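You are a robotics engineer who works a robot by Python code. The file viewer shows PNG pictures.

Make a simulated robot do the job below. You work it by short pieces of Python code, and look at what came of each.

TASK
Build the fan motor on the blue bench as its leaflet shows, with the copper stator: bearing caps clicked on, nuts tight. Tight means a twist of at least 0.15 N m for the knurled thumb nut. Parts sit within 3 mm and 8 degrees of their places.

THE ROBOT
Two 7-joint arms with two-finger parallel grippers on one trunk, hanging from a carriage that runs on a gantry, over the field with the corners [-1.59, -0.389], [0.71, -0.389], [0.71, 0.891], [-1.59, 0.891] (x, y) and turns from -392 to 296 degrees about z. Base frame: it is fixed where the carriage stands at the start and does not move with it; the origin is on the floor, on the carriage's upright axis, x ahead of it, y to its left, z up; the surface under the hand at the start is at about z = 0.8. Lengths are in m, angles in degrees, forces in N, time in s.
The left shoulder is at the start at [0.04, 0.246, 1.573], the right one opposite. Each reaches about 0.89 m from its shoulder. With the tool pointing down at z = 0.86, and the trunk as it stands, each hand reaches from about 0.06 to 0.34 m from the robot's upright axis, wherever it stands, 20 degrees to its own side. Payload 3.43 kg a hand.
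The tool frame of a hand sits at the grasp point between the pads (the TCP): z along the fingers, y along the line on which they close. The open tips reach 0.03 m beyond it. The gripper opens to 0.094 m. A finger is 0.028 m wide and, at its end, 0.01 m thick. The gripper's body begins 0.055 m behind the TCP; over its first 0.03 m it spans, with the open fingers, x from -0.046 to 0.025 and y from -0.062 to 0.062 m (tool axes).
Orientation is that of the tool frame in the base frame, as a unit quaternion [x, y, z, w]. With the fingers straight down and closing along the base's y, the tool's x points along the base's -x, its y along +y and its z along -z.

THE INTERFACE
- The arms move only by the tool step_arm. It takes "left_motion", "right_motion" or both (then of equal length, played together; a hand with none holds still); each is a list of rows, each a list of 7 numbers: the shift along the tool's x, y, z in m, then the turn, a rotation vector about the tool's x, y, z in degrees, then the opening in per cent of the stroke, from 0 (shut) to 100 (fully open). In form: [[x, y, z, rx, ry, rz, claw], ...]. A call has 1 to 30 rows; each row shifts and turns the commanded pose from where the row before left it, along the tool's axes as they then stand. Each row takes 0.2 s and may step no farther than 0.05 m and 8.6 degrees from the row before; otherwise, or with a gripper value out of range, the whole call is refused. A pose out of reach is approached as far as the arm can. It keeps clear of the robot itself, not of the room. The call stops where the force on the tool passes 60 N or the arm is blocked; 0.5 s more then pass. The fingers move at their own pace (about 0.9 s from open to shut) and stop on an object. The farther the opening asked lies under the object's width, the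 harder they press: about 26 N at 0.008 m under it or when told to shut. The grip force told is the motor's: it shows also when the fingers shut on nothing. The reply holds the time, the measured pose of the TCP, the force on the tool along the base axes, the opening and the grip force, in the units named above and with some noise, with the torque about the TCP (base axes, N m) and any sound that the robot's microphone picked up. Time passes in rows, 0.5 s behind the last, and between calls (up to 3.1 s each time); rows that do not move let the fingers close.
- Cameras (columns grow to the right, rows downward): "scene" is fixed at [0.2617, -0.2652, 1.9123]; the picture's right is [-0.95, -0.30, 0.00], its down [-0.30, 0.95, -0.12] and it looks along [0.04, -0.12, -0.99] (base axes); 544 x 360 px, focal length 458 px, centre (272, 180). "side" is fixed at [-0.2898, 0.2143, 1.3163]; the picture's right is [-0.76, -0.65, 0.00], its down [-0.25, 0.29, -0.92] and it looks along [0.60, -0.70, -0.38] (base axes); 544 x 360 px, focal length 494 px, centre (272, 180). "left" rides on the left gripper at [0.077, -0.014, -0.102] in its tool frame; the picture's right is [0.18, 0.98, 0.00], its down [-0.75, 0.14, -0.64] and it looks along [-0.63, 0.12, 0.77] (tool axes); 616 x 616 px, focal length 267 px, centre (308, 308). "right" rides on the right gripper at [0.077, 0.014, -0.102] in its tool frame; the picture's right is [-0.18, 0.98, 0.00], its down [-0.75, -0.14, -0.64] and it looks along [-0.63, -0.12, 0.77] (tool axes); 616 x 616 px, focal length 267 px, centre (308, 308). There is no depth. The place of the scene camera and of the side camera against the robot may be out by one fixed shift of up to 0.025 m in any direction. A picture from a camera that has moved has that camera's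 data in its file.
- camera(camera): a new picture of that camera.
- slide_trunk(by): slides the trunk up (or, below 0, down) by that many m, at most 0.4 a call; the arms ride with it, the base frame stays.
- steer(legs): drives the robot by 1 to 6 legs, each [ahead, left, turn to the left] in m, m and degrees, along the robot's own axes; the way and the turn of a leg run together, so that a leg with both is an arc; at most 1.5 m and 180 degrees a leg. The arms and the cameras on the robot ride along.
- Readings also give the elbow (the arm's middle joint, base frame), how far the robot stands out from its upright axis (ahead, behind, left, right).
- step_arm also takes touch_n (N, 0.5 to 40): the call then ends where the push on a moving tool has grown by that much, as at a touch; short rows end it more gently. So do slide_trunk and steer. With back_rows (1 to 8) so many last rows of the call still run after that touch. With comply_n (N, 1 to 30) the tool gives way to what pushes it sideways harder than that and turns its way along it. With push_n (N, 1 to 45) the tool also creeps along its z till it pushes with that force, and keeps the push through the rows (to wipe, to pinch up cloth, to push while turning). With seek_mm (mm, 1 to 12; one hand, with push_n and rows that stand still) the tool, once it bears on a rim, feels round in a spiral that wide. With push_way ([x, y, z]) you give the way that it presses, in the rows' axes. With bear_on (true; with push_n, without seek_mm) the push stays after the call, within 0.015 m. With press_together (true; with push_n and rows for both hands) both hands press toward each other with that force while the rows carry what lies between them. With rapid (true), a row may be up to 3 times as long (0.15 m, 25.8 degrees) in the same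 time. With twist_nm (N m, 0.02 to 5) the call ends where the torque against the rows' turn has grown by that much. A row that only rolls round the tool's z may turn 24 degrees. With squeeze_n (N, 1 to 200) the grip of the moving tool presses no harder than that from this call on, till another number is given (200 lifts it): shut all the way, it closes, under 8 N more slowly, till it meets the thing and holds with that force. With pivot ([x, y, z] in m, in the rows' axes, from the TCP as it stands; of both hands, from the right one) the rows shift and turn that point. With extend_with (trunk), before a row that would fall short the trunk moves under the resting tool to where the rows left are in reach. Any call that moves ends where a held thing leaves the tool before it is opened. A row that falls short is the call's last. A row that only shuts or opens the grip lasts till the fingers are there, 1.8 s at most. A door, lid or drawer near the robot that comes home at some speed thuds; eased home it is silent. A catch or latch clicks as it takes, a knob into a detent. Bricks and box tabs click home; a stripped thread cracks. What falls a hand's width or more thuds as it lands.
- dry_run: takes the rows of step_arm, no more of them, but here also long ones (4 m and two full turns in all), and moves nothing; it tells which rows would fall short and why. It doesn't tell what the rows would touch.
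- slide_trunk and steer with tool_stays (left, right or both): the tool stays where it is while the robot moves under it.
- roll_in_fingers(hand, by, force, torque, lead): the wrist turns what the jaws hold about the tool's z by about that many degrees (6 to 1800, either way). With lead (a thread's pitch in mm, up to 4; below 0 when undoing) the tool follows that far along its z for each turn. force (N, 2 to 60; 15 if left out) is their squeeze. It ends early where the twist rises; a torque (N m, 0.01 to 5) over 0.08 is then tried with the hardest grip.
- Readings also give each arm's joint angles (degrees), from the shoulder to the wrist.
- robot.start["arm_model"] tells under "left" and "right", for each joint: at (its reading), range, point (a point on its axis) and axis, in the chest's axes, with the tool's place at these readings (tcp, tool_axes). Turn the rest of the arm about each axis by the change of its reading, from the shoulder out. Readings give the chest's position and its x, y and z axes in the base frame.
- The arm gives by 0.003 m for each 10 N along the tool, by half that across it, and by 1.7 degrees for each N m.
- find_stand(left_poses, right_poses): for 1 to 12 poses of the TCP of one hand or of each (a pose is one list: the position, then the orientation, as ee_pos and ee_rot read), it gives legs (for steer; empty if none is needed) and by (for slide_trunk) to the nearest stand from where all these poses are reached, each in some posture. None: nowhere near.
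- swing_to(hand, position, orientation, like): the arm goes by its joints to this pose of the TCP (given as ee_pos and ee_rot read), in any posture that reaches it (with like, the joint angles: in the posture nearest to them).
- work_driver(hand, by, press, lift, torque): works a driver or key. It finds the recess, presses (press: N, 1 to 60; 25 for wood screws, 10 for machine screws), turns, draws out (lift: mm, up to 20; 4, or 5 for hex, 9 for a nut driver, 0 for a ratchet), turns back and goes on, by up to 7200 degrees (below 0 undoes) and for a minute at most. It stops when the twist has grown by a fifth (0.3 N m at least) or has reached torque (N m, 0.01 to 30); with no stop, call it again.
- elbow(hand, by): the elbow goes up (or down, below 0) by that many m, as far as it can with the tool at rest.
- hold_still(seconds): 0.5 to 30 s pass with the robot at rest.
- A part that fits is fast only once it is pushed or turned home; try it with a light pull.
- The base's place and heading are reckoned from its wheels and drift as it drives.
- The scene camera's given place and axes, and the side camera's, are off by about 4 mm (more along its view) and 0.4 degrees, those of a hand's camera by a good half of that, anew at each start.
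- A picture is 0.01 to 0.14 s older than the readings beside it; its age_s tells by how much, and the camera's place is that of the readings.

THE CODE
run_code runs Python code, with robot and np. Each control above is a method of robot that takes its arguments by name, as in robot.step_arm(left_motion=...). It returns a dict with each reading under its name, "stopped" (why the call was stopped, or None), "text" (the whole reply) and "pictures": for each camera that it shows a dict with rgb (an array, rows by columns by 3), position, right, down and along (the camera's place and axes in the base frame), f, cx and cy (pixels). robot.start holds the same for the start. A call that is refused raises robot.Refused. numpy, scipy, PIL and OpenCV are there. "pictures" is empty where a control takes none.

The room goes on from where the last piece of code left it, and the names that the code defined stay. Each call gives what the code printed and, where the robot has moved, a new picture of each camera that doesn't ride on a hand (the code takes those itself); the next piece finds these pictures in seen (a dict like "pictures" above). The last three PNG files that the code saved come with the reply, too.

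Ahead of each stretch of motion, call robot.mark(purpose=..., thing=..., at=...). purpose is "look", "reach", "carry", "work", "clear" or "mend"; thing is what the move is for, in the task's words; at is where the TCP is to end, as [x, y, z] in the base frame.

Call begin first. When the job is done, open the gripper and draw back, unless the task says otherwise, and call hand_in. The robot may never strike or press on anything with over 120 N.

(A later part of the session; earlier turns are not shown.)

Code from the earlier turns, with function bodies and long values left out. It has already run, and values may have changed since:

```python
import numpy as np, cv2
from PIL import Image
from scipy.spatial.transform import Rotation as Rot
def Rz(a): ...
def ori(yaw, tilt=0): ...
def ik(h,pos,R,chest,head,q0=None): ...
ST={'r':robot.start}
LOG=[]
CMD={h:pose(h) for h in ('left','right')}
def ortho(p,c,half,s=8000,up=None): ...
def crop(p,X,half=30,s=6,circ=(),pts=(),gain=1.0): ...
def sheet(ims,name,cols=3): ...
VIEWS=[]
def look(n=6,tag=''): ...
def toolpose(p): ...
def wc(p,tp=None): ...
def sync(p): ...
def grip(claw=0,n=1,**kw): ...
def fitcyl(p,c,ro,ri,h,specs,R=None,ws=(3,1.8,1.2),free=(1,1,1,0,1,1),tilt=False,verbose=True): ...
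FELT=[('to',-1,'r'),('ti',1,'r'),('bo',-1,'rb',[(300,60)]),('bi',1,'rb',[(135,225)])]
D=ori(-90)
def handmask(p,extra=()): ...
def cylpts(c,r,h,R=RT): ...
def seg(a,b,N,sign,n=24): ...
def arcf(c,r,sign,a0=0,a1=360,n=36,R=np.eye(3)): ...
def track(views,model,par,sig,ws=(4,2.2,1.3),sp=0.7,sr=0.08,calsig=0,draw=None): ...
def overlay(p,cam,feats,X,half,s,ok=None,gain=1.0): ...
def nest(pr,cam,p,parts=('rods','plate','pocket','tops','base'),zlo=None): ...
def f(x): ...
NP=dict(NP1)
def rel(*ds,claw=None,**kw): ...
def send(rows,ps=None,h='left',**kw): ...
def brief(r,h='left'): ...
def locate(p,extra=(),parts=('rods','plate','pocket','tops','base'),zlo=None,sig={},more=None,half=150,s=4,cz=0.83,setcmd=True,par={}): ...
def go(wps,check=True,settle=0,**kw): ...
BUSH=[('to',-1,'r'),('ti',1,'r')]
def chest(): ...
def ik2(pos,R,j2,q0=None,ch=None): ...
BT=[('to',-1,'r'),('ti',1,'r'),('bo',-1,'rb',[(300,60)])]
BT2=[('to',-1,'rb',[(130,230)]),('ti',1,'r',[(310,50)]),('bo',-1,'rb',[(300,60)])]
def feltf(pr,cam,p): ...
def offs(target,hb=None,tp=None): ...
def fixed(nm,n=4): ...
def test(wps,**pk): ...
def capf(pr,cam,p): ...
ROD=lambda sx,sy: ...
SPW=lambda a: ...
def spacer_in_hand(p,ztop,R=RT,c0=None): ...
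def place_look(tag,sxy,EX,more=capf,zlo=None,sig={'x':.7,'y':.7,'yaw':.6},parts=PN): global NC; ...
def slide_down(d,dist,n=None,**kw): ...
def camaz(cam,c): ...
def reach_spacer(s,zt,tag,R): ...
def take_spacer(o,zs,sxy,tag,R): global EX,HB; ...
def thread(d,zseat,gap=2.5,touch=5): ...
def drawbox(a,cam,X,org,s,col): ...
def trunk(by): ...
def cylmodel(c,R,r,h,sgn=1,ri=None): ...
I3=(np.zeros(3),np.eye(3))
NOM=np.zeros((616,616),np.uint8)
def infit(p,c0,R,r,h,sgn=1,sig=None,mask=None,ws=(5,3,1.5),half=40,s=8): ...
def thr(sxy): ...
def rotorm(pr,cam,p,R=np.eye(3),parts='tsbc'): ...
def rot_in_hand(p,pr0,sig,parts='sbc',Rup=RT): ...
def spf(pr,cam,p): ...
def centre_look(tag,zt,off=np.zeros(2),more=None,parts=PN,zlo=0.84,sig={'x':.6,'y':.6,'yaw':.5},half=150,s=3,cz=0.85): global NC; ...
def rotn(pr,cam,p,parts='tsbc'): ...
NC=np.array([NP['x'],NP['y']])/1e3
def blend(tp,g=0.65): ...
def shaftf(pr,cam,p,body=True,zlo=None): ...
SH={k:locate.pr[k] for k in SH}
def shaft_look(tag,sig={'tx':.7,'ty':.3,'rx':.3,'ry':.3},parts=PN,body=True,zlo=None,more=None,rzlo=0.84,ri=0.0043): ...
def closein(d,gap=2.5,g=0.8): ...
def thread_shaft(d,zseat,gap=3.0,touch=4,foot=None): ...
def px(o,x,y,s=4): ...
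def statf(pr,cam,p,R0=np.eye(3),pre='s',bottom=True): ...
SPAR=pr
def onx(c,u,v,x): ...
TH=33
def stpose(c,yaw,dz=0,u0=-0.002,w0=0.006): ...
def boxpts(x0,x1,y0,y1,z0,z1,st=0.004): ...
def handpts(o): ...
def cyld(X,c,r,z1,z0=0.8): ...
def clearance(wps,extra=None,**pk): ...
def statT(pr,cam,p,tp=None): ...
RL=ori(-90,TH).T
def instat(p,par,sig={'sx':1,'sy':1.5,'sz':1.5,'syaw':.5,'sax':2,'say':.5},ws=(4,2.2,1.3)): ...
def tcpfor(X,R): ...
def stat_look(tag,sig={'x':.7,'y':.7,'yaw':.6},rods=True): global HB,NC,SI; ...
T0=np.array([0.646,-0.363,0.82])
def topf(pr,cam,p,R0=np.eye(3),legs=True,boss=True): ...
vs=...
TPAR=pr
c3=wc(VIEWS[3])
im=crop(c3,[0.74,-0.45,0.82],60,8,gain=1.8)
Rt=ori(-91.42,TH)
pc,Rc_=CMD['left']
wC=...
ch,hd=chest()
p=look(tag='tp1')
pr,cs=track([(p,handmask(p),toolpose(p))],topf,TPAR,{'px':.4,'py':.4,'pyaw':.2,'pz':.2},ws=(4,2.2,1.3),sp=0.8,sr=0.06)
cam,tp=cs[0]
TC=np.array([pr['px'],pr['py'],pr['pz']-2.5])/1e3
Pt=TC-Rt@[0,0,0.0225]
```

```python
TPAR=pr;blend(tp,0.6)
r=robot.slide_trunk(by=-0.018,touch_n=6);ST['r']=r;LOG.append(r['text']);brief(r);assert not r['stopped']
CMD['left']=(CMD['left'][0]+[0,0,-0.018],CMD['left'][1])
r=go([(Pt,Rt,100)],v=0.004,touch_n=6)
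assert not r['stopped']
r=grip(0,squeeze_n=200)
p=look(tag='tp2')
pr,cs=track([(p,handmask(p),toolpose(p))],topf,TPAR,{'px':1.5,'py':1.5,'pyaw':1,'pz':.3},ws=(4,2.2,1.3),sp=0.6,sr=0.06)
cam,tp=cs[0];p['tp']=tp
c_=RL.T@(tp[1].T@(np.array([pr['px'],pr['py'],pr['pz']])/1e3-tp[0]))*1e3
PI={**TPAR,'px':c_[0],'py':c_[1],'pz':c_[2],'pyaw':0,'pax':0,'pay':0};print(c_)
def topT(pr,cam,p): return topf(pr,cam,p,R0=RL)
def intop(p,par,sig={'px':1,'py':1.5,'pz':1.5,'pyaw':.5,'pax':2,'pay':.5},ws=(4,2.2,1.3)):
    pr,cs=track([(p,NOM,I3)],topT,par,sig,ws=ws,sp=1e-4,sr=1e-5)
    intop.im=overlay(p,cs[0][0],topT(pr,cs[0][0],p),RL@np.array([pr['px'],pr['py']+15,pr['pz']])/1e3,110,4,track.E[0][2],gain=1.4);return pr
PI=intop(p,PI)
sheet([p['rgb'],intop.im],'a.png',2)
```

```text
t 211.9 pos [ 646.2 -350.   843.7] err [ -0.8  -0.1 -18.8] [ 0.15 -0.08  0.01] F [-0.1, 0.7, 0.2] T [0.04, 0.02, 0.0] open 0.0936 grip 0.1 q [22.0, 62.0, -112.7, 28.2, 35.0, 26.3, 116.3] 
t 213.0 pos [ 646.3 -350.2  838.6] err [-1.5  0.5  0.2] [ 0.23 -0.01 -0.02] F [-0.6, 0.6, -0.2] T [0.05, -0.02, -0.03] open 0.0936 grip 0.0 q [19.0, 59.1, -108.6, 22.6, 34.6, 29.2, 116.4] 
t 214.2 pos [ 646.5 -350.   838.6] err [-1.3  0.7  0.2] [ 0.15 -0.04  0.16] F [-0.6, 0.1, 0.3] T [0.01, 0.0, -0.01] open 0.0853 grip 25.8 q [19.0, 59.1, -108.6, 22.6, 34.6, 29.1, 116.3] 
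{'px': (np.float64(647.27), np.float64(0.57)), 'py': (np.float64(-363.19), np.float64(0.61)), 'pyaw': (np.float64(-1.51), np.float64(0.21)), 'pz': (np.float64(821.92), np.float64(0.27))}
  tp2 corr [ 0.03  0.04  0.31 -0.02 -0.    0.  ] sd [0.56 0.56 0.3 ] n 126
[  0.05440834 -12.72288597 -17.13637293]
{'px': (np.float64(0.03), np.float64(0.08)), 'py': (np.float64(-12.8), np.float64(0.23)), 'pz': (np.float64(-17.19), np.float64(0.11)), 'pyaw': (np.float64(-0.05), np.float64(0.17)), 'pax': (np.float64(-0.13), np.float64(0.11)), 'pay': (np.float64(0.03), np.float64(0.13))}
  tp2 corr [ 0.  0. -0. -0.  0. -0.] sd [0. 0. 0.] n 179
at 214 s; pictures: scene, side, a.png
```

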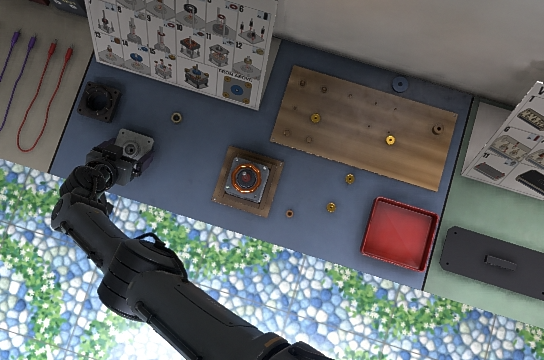

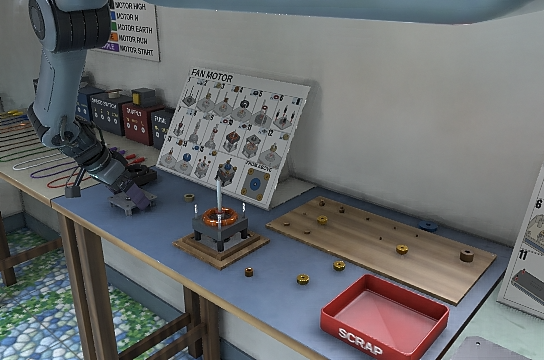

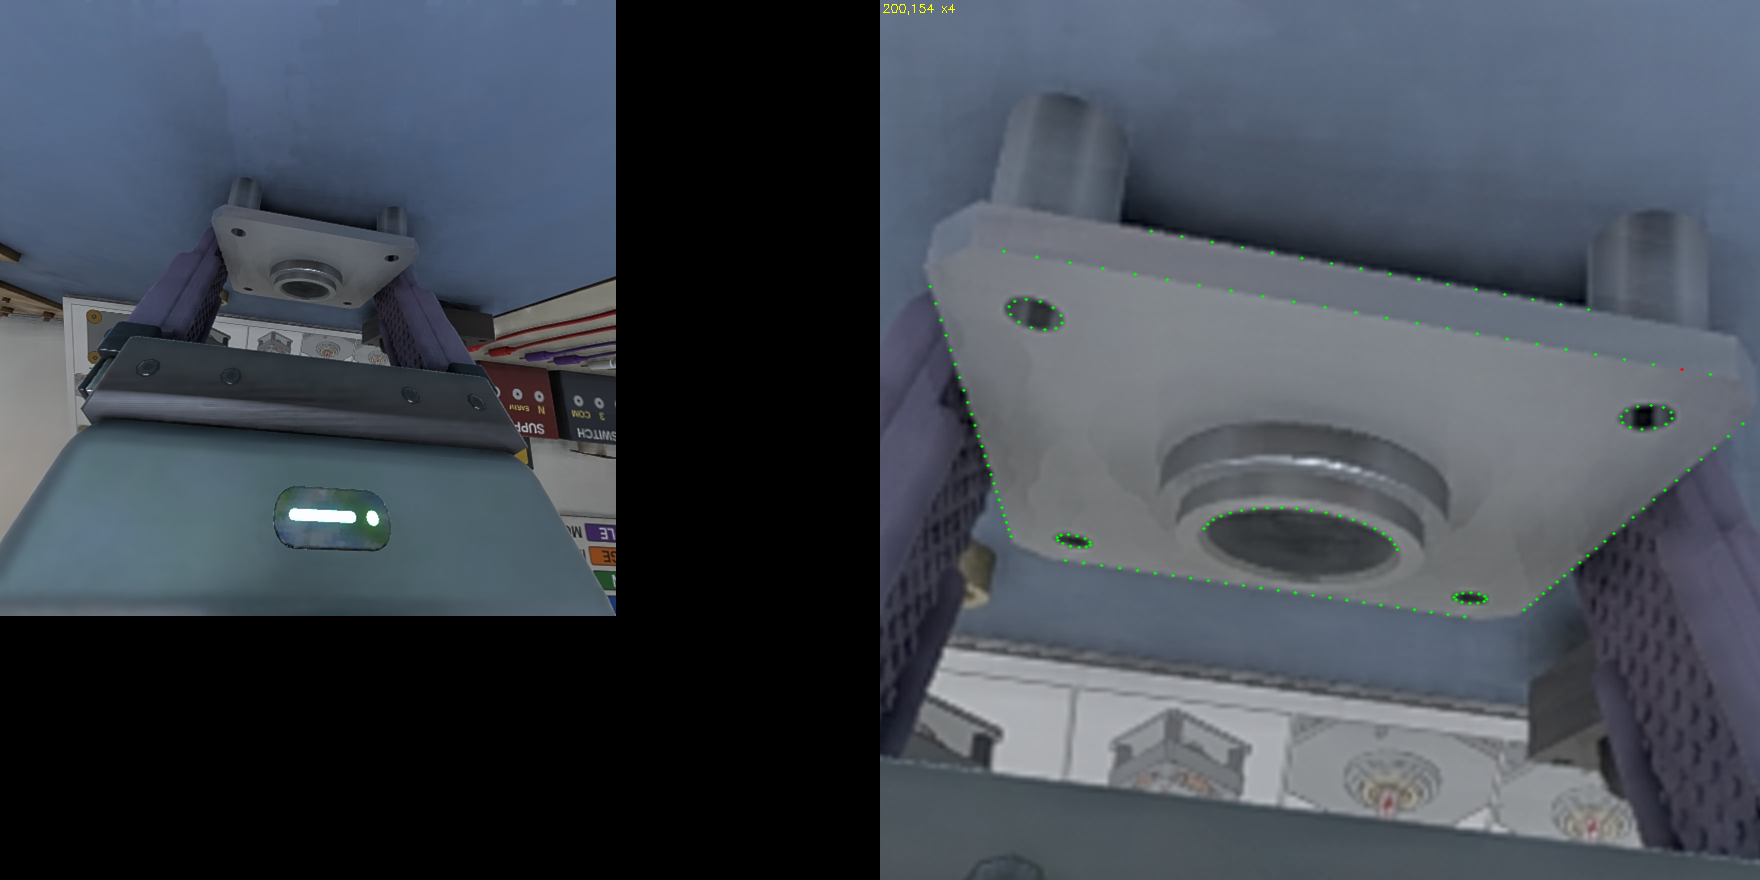

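```python
HB=RL@np.array([0,-0.0128,-0.0222])   # centre of the plate's underside
lv=lambda X:(RL@(np.array(X)+[0,-0.0128,-0.0172]).T).T
TPP=lv(boxpts(-0.043,0.043,-0.043,0.043,-0.022,0.0,0.005))
EX=[lv(boxpts(-0.0435,0.0435,-0.0435,0.0435,-0.0055,0.0005,0.05))]+[lv(boxpts(sx*0.033-0.007,sx*0.033+0.007,sy*0.033-0.007,sy*0.033+0.007,-0.0225,0,0.05)) for sx in (1,-1) for sy in (1,-1)]
Rn=ori(-90+NP['yaw'],TH);pc=CMD['left'][0]
wD=[(pc+[-0.003,0.002,0.04],None,0),(np.array([0.50,-0.36,0.995]),Rn,0),(tcpfor([*NC,0.980],Rn),Rn,0)]
clearance([(w[0],w[1],91) for w in wD],extra=TPP,v=0.04,rad=0.03)
robot.mark(purpose='carry',thing='top plate',at=[float(x) for x in tcpfor([*NC,0.8746],Rn)])
r=go(wD,v=0.04,rad=0.03,settle=1)
p=look(tag='tp3');PI=intop(p,PI,{'px':.3,'py':.5,'pz':.5,'pyaw':.2,'pax':1,'pay':.2},ws=(3,2,1.3))
SN={**SPAR,'sx':361.0,'sy':-375.5,'sz':857.6,'syaw':-0.3}
def statN(pr,cam,p):
    R=Rz(pr['syaw']);c=np.array([pr['sx'],pr['sy'],pr['sz']])/1e3;Q=lambda x,y,z:c+R@np.array([x,y,z])/1e3;h=41.1;fe=[];C=R.T@(cam['position']-c)*1e3
    for N in ([1,0,0],[-1,0,0],[0,-1,0],[0,1,0]):
        N=np.array(N);T_=np.array([-N[1],N[0],0])
        if C@N>h+10 or abs(C@N)<h:
            fe.append(seg(Q(*(N*h+T_*34)[:2],0),Q(*(N*h-T_*34)[:2],0),R@N,0,24))
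            if C@N>h+25: fe.append(seg(Q(*(N*h+T_*34)[:2],-20),Q(*(N*h-T_*34)[:2],-20),R@N,0,24))
    return fe
def shaft2(pr,cam,p,zlo=0.878): return shaftf(pr,cam,p,False,zlo)
cam,tp=locate(p,EX,parts=('rods','tops','base'),more=lambda a,b,c:statN(a,b,c)+shaft2(a,b,c),par={**SN,**SH},sig={'x':.6,'y':.6,'yaw':.4,'sx':.6,'sy':.6,'syaw':.5,'sz':.4,'tx':1,'ty':1,'rx':.6,'ry':.6,'tz':.5},zlo=0.861,half=130,s=4,cz=0.90)
sheet([locate.im,p['rgb']],'a.png',2)
```

```text
[[221 208 182 155 129 107  85  56  31  20  21  22]
 [190 177 151 127 108  95  87  74  69  70  72  73]
 [  5  26  53  75  97 118 138 153 158 160 161 163]]
t 217.4 pos [ 360.6 -361.3 1000.7] err [ 0.3  1.4 -1.5] [-0.13 -0.24 -0.33] F [0.4, 0.2, -2.2] T [0.0, -0.01, 0.01] open 0.0853 grip 25.9 q [55.2, 99.4, -114.3, 123.9, 2.0, -24.6, 83.8] 
{'px': (np.float64(0.0), np.float64(0.08)), 'py': (np.float64(-12.86), np.float64(0.22)), 'pz': (np.float64(-17.32), np.float64(0.11)), 'pyaw': (np.float64(-0.04), np.float64(0.14)), 'pax': (np.float64(-0.08), np.float64(0.1)), 'pay': (np.float64(0.03), np.float64(0.11))}
  tp3 corr [-0.  0. -0. -0. -0.  0.] sd [0. 0. 0.] n 176
{'x': (np.float64(360.34), np.float64(0.17)), 'y': (np.float64(-375.41), np.float64(0.32)), 'yaw': (np.float64(-0.34), np.float64(0.12)), 'sx': (np.float64(361.3), np.float64(0.19)), 'sy': (np.float64(-375.57), np.float64(0.33)), 'syaw': (np.float64(-0.32), np.float64(0.17)), 'sz': (np.float64(857.61), np.float64(0.35)), 'tx': (np.float64(361.17), np.float64(0.26)), 'ty': (np.float64(-376.72), np.float64(0.64)), 'rx': (np.float64(360.75), np.float64(0.29)), 'ry': (np.float64(-374.34), np.float64(0.6)), 'tz': (np.float64(940.66), np.float64(0.42))}
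  tp3 corr [-0.87  0.57  0.59  0.01  0.02 -0.  ] sd [0.24 0.37 0.28] n 340
TCP [ 360.51 -361.25 1001.89] vs cmd [ 0.23  1.48 -0.31] [-0.09 -0.22 -0.22]
at 217 s; pictures: scene, side
```

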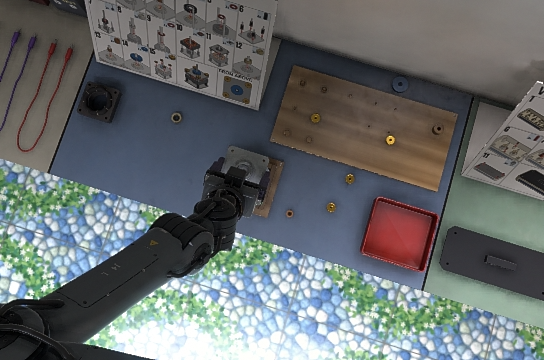

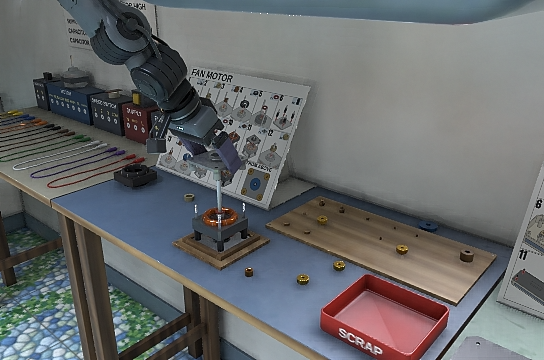

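```python
Image.fromarray(locate.im).save('a.png')
T_=np.array([locate.pr['tx'],locate.pr['ty'],locate.pr['tz']])/1e3
sd=fixed('side')
sheet([crop(cam,T_-[0,0,0.02],50,8,[(T_-[0,0,0.0015],0.0039)],gain=1.3),crop(sd,[*NC,0.94],50,8,gain=1.3)],'b.png',2)
```

```text
at 217 s; pictures: a.png, b.png
```

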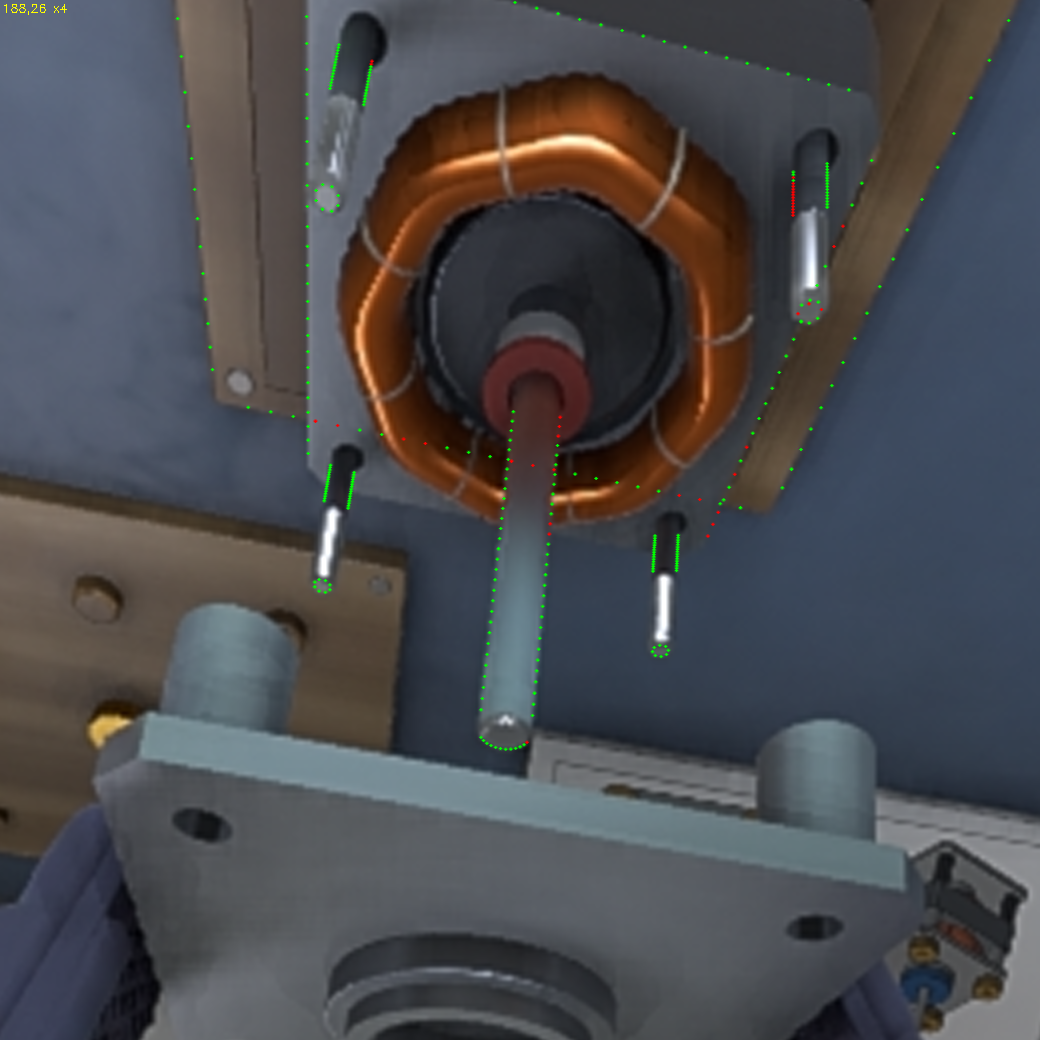

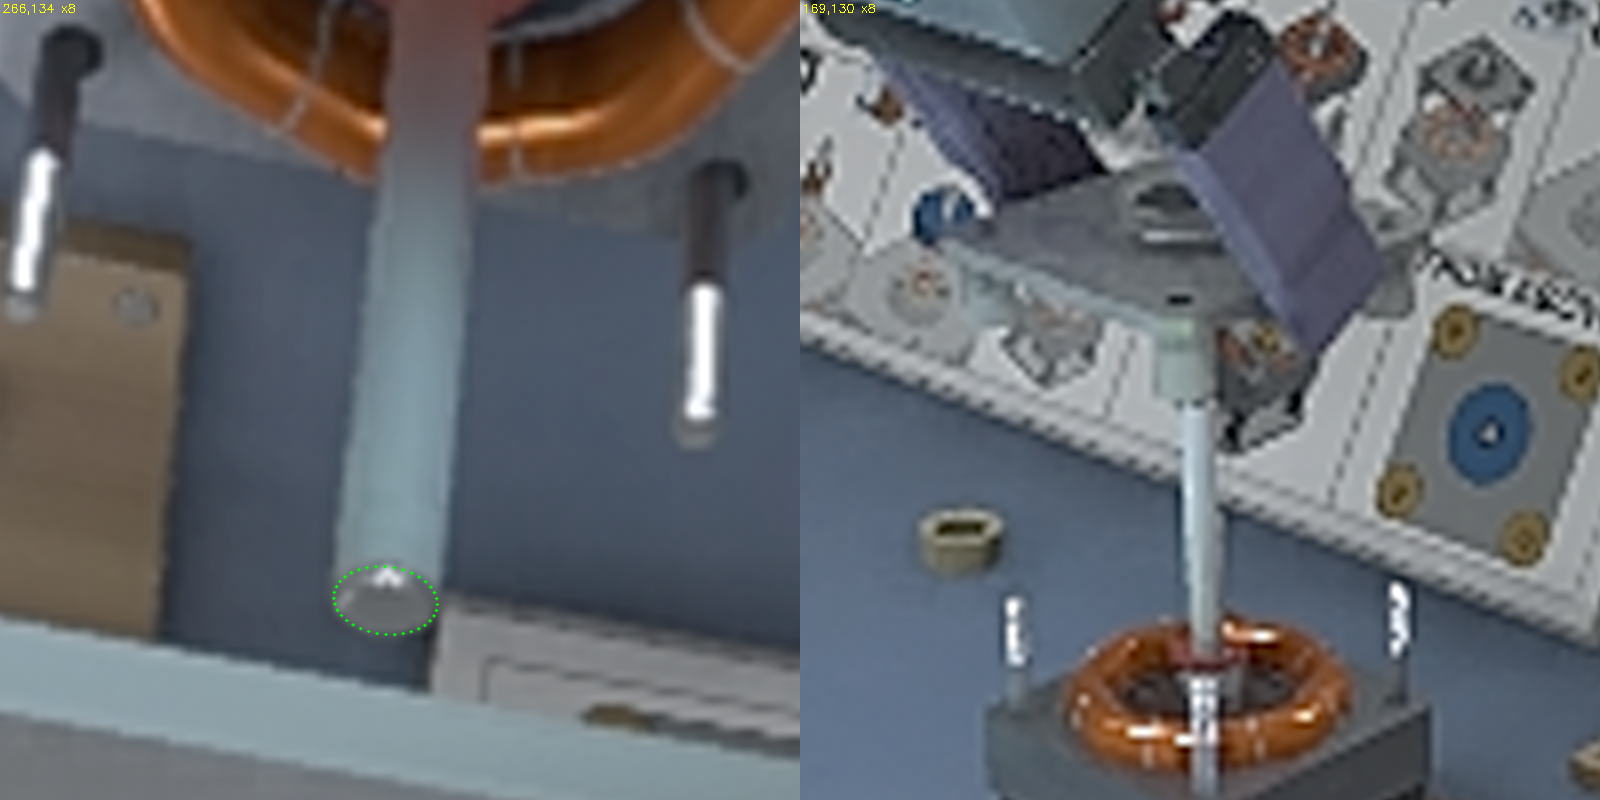

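```python
for k in ('x','y','yaw'): NP[k]=locate.pr[k]
NC=np.array([NP['x'],NP['y']])/1e3
SN.update({k:locate.pr[k] for k in ('sx','sy','sz','syaw')});SH.update({k:locate.pr[k] for k in ('tx','ty','rx','ry','tz')})
SH['ty']=-376.3
def top_look(tag,sig={'x':.3,'y':.3,'yaw':.2},shaft=True,tops=True):
    global PI,NC
    p=look(tag=tag);PI=intop(p,PI,{'px':.2,'py':.3,'pz':.3,'pyaw':.1,'pax':.5,'pay':.1},ws=(2,1.3))
    def more(pr,cam,q):
        Rr_=Rz(pr['yaw']);c=np.array([pr['x'],pr['y'],0])/1e3;fe=statN(pr,cam,q)
        if shaft: fe+=shaft2(pr,cam,q)[:2]
        return fe
    cam,tp=locate(p,EX,parts=('rods','tops','base') if tops else ('rods','base'),more=more,par={**SN,**SH},sig=sig,zlo=0.861,half=150,s=3,cz=0.885)
    for k in sig:
        for D_ in (NP,SN,SH):
            if k in D_: D_[k]=locate.pr[k]
    NC=np.array([NP['x'],NP['y']])/1e3
    Rs=tp[1]@RL@Rot.from_rotvec(np.radians([PI['pax'],PI['pay'],0])).as_matrix()@Rz(PI['pyaw']);cs_=tp[0]+tp[1]@RL@np.array([PI['px'],PI['py'],PI['pz']])/1e3
    out=[(np.r_[ROD(sx,sy),NP['zt']/1e3]-(cs_+Rs@np.array([sx*0.033,sy*0.033,-0.022])))*1e3 for sx,sy in ((1,1),(-1,1),(1,-1),(-1,-1))]
    ds=np.array([SH['tx'],SH['ty'],SH['tz']])-(cs_+Rs@[0,0,-0.005])*1e3
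    print('leg->rod',np.round(out,2).tolist(),'plate rot',np.round(np.degrees(Rot.from_matrix(Rs).as_rotvec()),2),'nest yaw',round(NP['yaw'],2),'plate top z',round(cs_[2]*1e3,1))
    ims=[crop(cam,np.r_[ROD(sx,1),0.893],28,8,[(np.r_[ROD(sx,1),NP['zt']/1e3],0.0015),(cs_+Rs@np.array([sx*0.033,0.033,-0.022]),0.0027)],gain=1.4) for sx in (-1,1)]
    Image.fromarray(np.hstack([locate.im,np.pad(np.vstack(ims),((0,4),(0,0),(0,0)))])).save('a.png')
    d=np.mean(out,0);print('d rods',np.round(d,2),'d shaft',np.round(ds,2));return d,ds
d=offs(np.array([SH['tx']-0.2,SH['ty']+0.2,SH['tz']])/1e3,hb=HB,tp=tp)
blend(tp,1.0)
r=rel((d[0]*0.3,d[1]*0.3,-10),(d[0]*0.3,d[1]*0.3,-14),(0,0,-8),(0,0,d[2]+32+4))
d,ds=top_look('tp4',sig={'x':.3,'y':.3,'yaw':.2,'tx':.3})
```

```text
to go [  0.46  -2.02 -39.05]
t 218.6 pos [ 358.3 -363.7  966. ] err [-2.5 -1.2 -0.8] [-0.13 -0.24 -0.33] F [-0.7, -0.3, -0.9] T [-0.01, -0.01, 0.0] open 0.0853 grip 25.3 q [52.5, 93.3, -117.0, 118.7, 8.4, -24.6, 83.4] 
{'px': (np.float64(-0.0), np.float64(0.07)), 'py': (np.float64(-12.9), np.float64(0.18)), 'pz': (np.float64(-17.33), np.float64(0.09)), 'pyaw': (np.float64(-0.03), np.float64(0.08)), 'pax': (np.float64(-0.12), np.float64(0.11)), 'pay': (np.float64(0.03), np.float64(0.08))}
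  tp4 corr [ 0.  0. -0.  0.  0.  0.] sd [0. 0. 0.] n 174
{'x': (np.float64(360.35), np.float64(0.1)), 'y': (np.float64(-375.45), np.float64(0.15)), 'yaw': (np.float64(-0.35), np.float64(0.12)), 'tx': (np.float64(361.17), np.float64(0.21))}
  tp4 corr [ 0.43  0.81  0.35  0.01  0.01 -0.  ] sd [0.13 0.17 0.21] n 302
TCP [ 359.28 -362.65  966.67] vs cmd [-1.51 -0.19 -0.18] [-0.13 -0.22 -0.28]
leg->rod [[0.95, 0.32, -37.7], [0.95, 0.15, -37.48], [1.12, 0.32, -37.98], [1.12, 0.15, -37.76]] plate rot [-0.24 -0.19 -0.5 ] nest yaw -0.35 plate top z 949.4
d rods [  1.03   0.24 -37.73] d shaft [ 1.91 -0.69 -3.71]
at 219 s; pictures: scene, side, a.png
```

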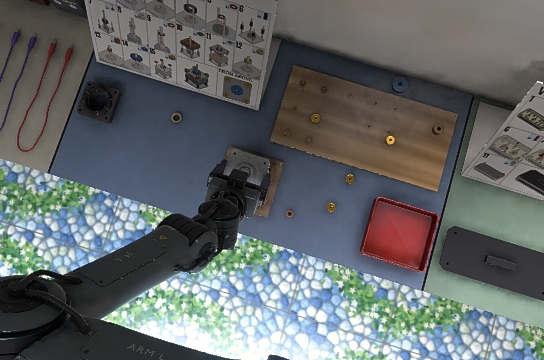

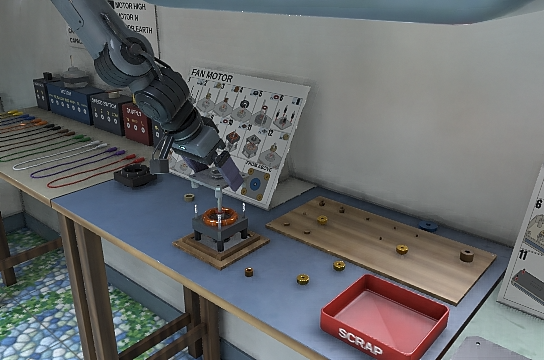

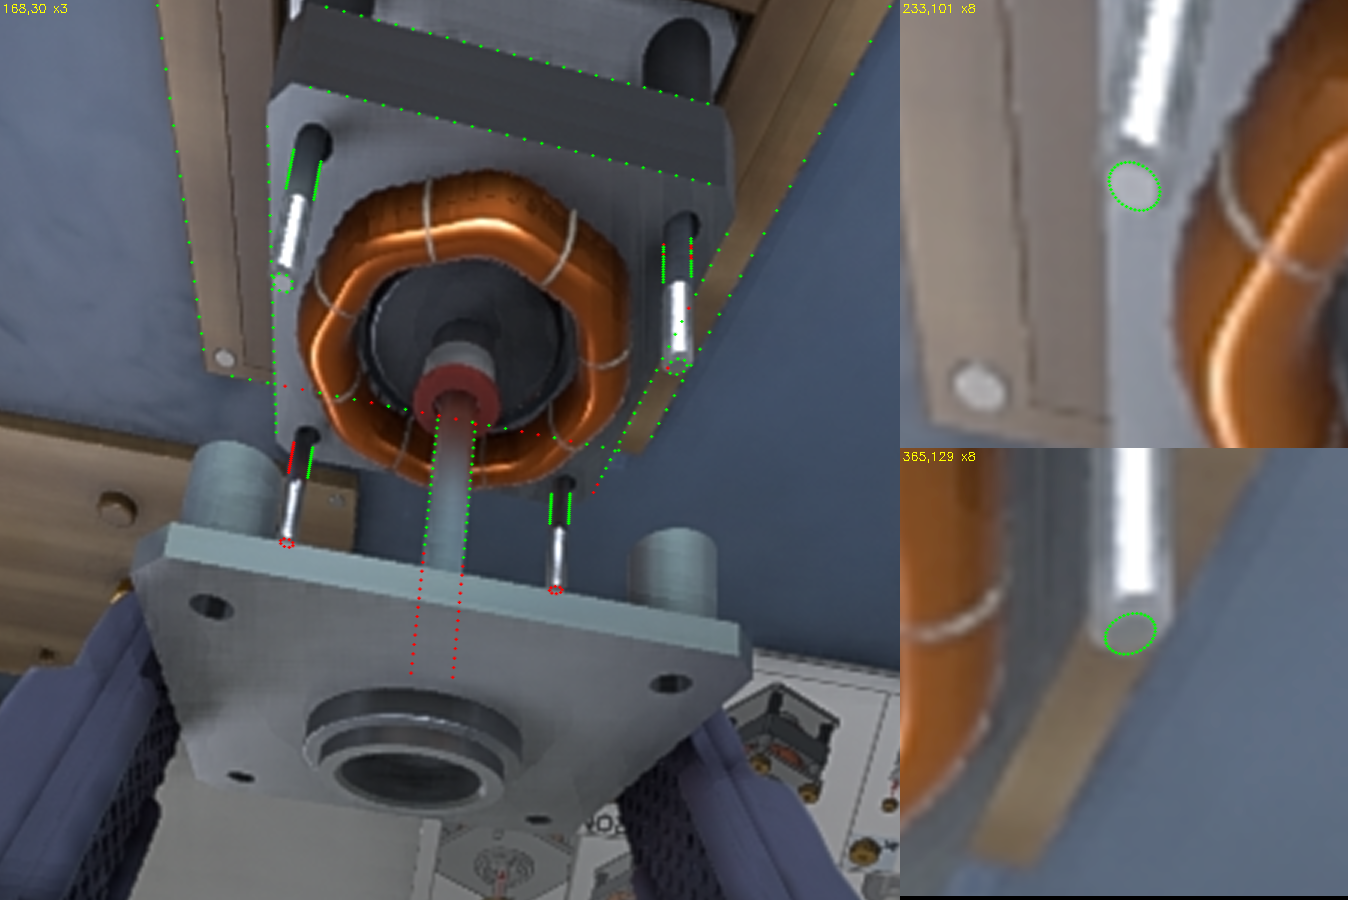

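```python
r=rel((1.1,-0.5,-0.8),(0,0,-1.7),(0,0,-2),(0,0,-2.5),(0,0,-3),(-0.15,0.15,-5),(-0.15,0.15,-5),(-0.15,0.15,-5),(-0.15,0.15,-5),(0,0.1,-4),touch_n=3.5)
d,ds=top_look('tp5',sig={'x':.3,'y':.3,'yaw':.2},shaft=False)
```

```text
t 221.2 pos [ 359.6 -363.7  932.1] err [-0.2 -1.3 -0.6] [-0.13 -0.24 -0.33] F [0.1, 0.9, -1.4] T [0.06, -0.01, 0.03] open 0.0853 grip 25.8 q [49.7, 87.5, -118.6, 113.0, 13.2, -24.2, 84.1] 
{'px': (np.float64(-0.01), np.float64(0.07)), 'py': (np.float64(-12.87), np.float64(0.18)), 'pz': (np.float64(-17.33), np.float64(0.09)), 'pyaw': (np.float64(-0.03), np.float64(0.08)), 'pax': (np.float64(-0.11), np.float64(0.1)), 'pay': (np.float64(0.03), np.float64(0.08))}
  tp5 corr [-0.  0.  0. -0. -0. -0.] sd [0. 0. 0.] n 177
{'x': (np.float64(360.33), np.float64(0.13)), 'y': (np.float64(-375.28), np.float64(0.22)), 'yaw': (np.float64(-0.32), np.float64(0.19))}
  tp5 corr [-0.43  0.65  0.66 -0.    0.03 -0.01] sd [0.14 0.17 0.2 ] n 171
TCP [ 359.94 -363.66  933.02] vs cmd [ 0.15 -1.21  0.36] [-0.06 -0.22 -0.28]
leg->rod [[0.26, 1.44, -4.09], [0.26, 1.23, -3.87], [0.47, 1.44, -4.28], [0.47, 1.23, -4.06]] plate rot [-0.17 -0.19 -0.51] nest yaw -0.32 plate top z 915.7
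d rods [ 0.37  1.34 -4.07] d shaft [ 1.26  0.26 29.95]
at 221 s; pictures: scene, side, a.png
```

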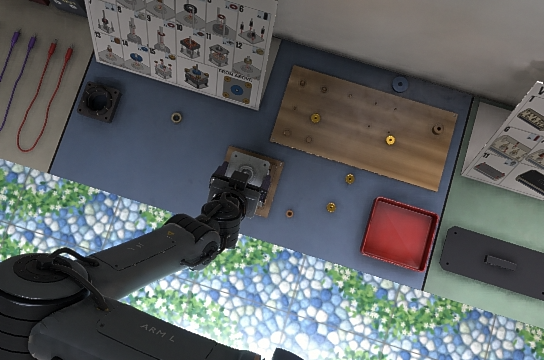

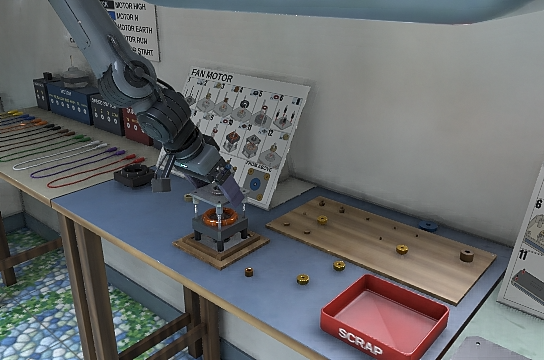

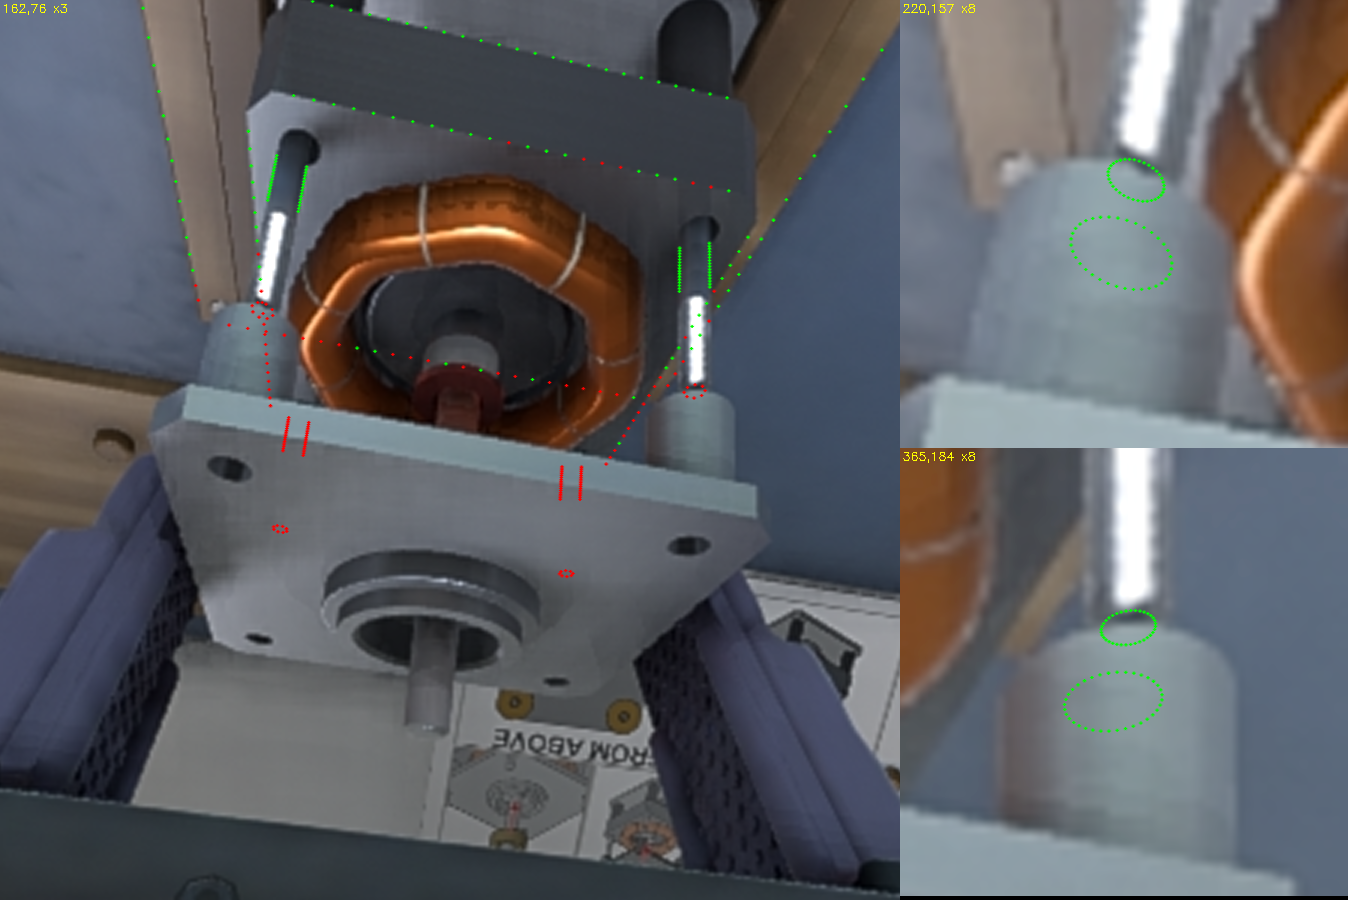

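```python
r=rel((0.3,0.9,-1),(0,0,-1.5),(0,0,-1.5),(0,0,-2),(0,0,-2),(0,0,-3),(0,0,-4),(0,0,-5),(0,0,-5),(0,0,-4),(0,0,-3),(0,0,-2),(0,0,-1.5),(0,0,-1.2),(0,0,-1),touch_n=4.5)
d,ds=top_look('tp6',sig={'x':.3,'y':.3,'yaw':.2},shaft=False,tops=False)
```

```text
t 224.8 pos [ 361.  -362.7  896. ] err [0. 0. 0.] [ 0.05 -0.06 -0.3 ] F [-0.2, -0.4, 0.4] T [0.04, 0.03, 0.0] open 0.0853 grip 25.2 q [46.2, 81.6, -119.6, 106.5, 17.6, -23.1, 85.6] STOP
   > stopped in row 15 (left hand): the force on the tool changed by as much as was asked; the commanded pose now lies on the row's line, as far along as the tool got
{'px': (np.float64(0.04), np.float64(0.08)), 'py': (np.float64(-12.8), np.float64(0.19)), 'pz': (np.float64(-17.31), np.float64(0.1)), 'pyaw': (np.float64(-0.03), np.float64(0.09)), 'pax': (np.float64(-0.09), np.float64(0.12)), 'pay': (np.float64(0.04), np.float64(0.08))}
  tp6 corr [-0. -0.  0. -0. -0.  0.] sd [0. 0. 0.] n 153
{'x': (np.float64(360.33), np.float64(0.3)), 'y': (np.float64(-375.28), np.float64(0.3)), 'yaw': (np.float64(-0.32), np.float64(0.2))}
  tp6 corr [-0.91  0.16  0.11 -0.    0.01  0.  ] sd [0.16 0.17 0.18] n 86
TCP [ 360.45 -362.74  897.05] vs cmd [-0.55 -0.04  1.05] [ 0.05  0.   -0.25]
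leg->rod [[-0.13, 0.35, 31.95], [-0.13, 0.18, 31.9], [0.04, 0.35, 31.91], [0.04, 0.18, 31.85]] plate rot [-0.04  0.05 -0.47] nest yaw -0.32 plate top z 879.7
d rods [-0.05  0.26 31.9 ] d shaft [ 0.78 -0.77 65.92]
at 225 s; pictures: scene, side, a.png
```

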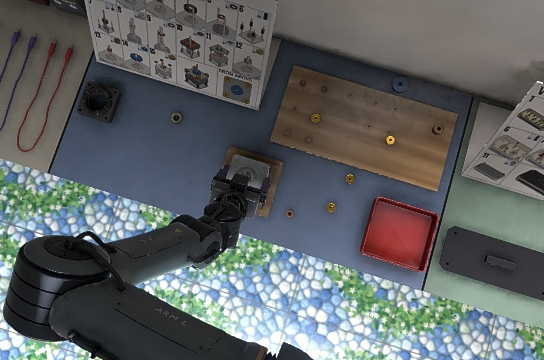

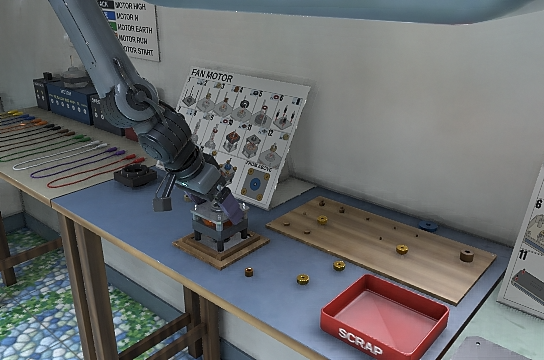

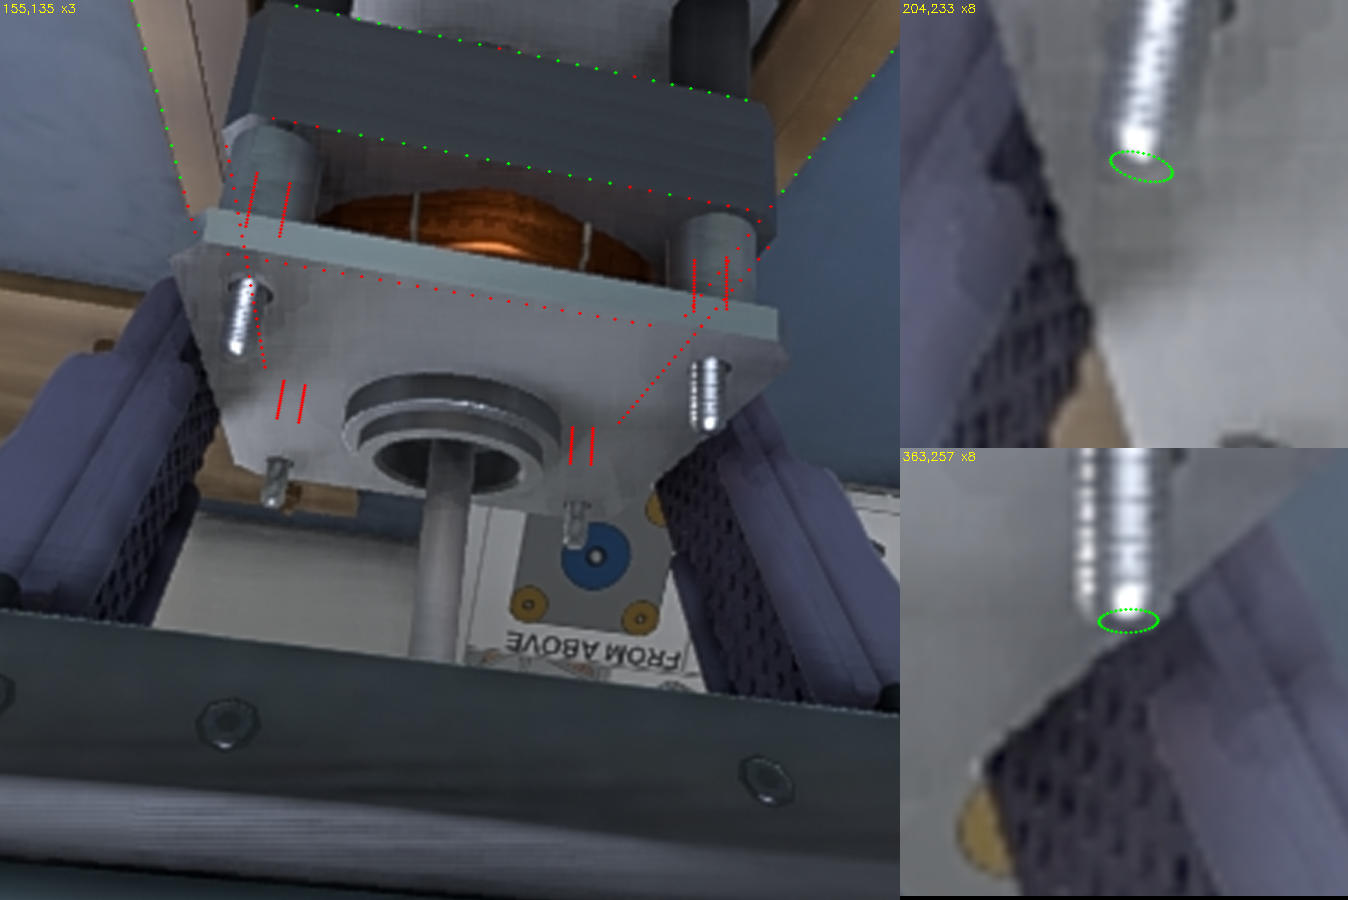

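```python
robot.mark(purpose='clear',thing='top plate',at=[0.36,-0.32,0.96])
r=grip(100)
p=look(tag='tp7')
TN={**TPAR,'px':360.4,'py':-375.5,'pz':879.7,'pyaw':-0.45}
pr,cs=track([(p,handmask(p),toolpose(p))],lambda a,b,c:topf(a,b,c)[4:]+statN(a,b,c)+nest(a,b,c,('base',)),{**NP,**SN,**TN},{'px':.5,'py':.5,'pz':.5,'pyaw':.3,'pax':.3,'pay':.3} if False else {'px':.5,'py':.5,'pz':.5,'pyaw':.3},ws=(3,2,1.3),sp=0.8,sr=0.06)
cam,tp=cs[0];p['tp']=tp;blend(tp,1.0);TN.update({k:pr[k] for k in ('px','py','pz','pyaw')})
print(FELT,BUSH,BT,BT2)
FB=np.array([0.573,-0.472,0.810]);ims=[]
for i,q in enumerate(VIEWS):
    if q['tag'] in ('n1','s1d','s2bh','r9','st1','st2'):
        c=wc(q,q.get('tp'));o=fitcyl(c,FB,0.012,0.0083,0.010,FELT,free=(1,1,0,0,0,0));ims.append(crop(c,FB,25,10,[(g[0],g[1]) for g in o[4]],gain=1.3))
sheet(ims,'a.png',3)
ch,hd=chest();print(ch)
for R in (D,ori(-90,10),ori(-75),ori(-60)):
    print(np.round(ik('left',[0.573,-0.472,0.834],R,ch,hd,[30,60,-110,40,0,20,100])[0]))
```

```text
t 225.5 pos [ 361.  -362.7  896. ] err [ 0.5  0.  -1.1] [ 0.05 -0.06 -0.3 ] F [0.4, -0.4, 0.1] T [0.01, -0.02, -0.02] open 0.0941 grip 0.0 q [46.2, 81.6, -119.6, 106.5, 17.5, -23.1, 85.7] 
{'px': (np.float64(360.34), np.float64(0.18)), 'py': (np.float64(-375.58), np.float64(0.3)), 'pz': (np.float64(879.71), np.float64(0.21)), 'pyaw': (np.float64(-0.36), np.float64(0.22))}
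  tp7 corr [-0.88  0.2   0.11 -0.01  0.01  0.  ] sd [0.14 0.14 0.15] n 213
[('to', -1, 'r'), ('ti', 1, 'r'), ('bo', -1, 'rb', [(300, 60)]), ('bi', 1, 'rb', [(135, 225)])] [('to', -1, 'r'), ('ti', 1, 'r')] [('to', -1, 'r'), ('ti', 1, 'r'), ('bo', -1, 'rb', [(300, 60)])] [('to', -1, 'rb', [(130, 230)]), ('ti', 1, 'r', [(310, 50)]), ('bo', -1, 'rb', [(300, 60)])]
cyl c [ 573.03 -472.2   810.  ] OD 24.0 ID 16.6 h 10.0 tilt [0. 0.] res px 0.36 [72, 72, 21, 11]
cyl c [ 572.89 -472.02  810.  ] OD 24.0 ID 16.6 h 10.0 tilt [0. 0.] res px 0.23 [72, 72, 7, 1]
cyl c [ 572.42 -472.21  810.  ] OD 24.0 ID 16.6 h 10.0 tilt [0. 0.] res px 0.23 [68, 72, 3, 0]
cyl c [ 572.86 -472.17  810.  ] OD 24.0 ID 16.6 h 10.0 tilt [0. 0.] res px 0.2 [72, 72, 9, 2]
cyl c [ 573.17 -471.43  810.  ] OD 24.0 ID 16.6 h 10.0 tilt [0. 0.] res px 0.4 [68, 72, 15, 4]
cyl c [ 573.18 -472.26  810.  ] OD 24.0 ID 16.6 h 10.0 tilt [0. 0.] res px 0.46 [71, 72, 14, 7]
[-0.1031 -0.0714  1.4412]
[  50.   40. -143.   13.  -11.   46.  119.]
[  46.   50. -100.   26.  -31.   25.   82.]
[  50.   40. -142.   13.  -11.   46.  133.]
[  49.   40. -142.   13.  -11.   46.  148.]
at 226 s; pictures: scene, side, a.png
```

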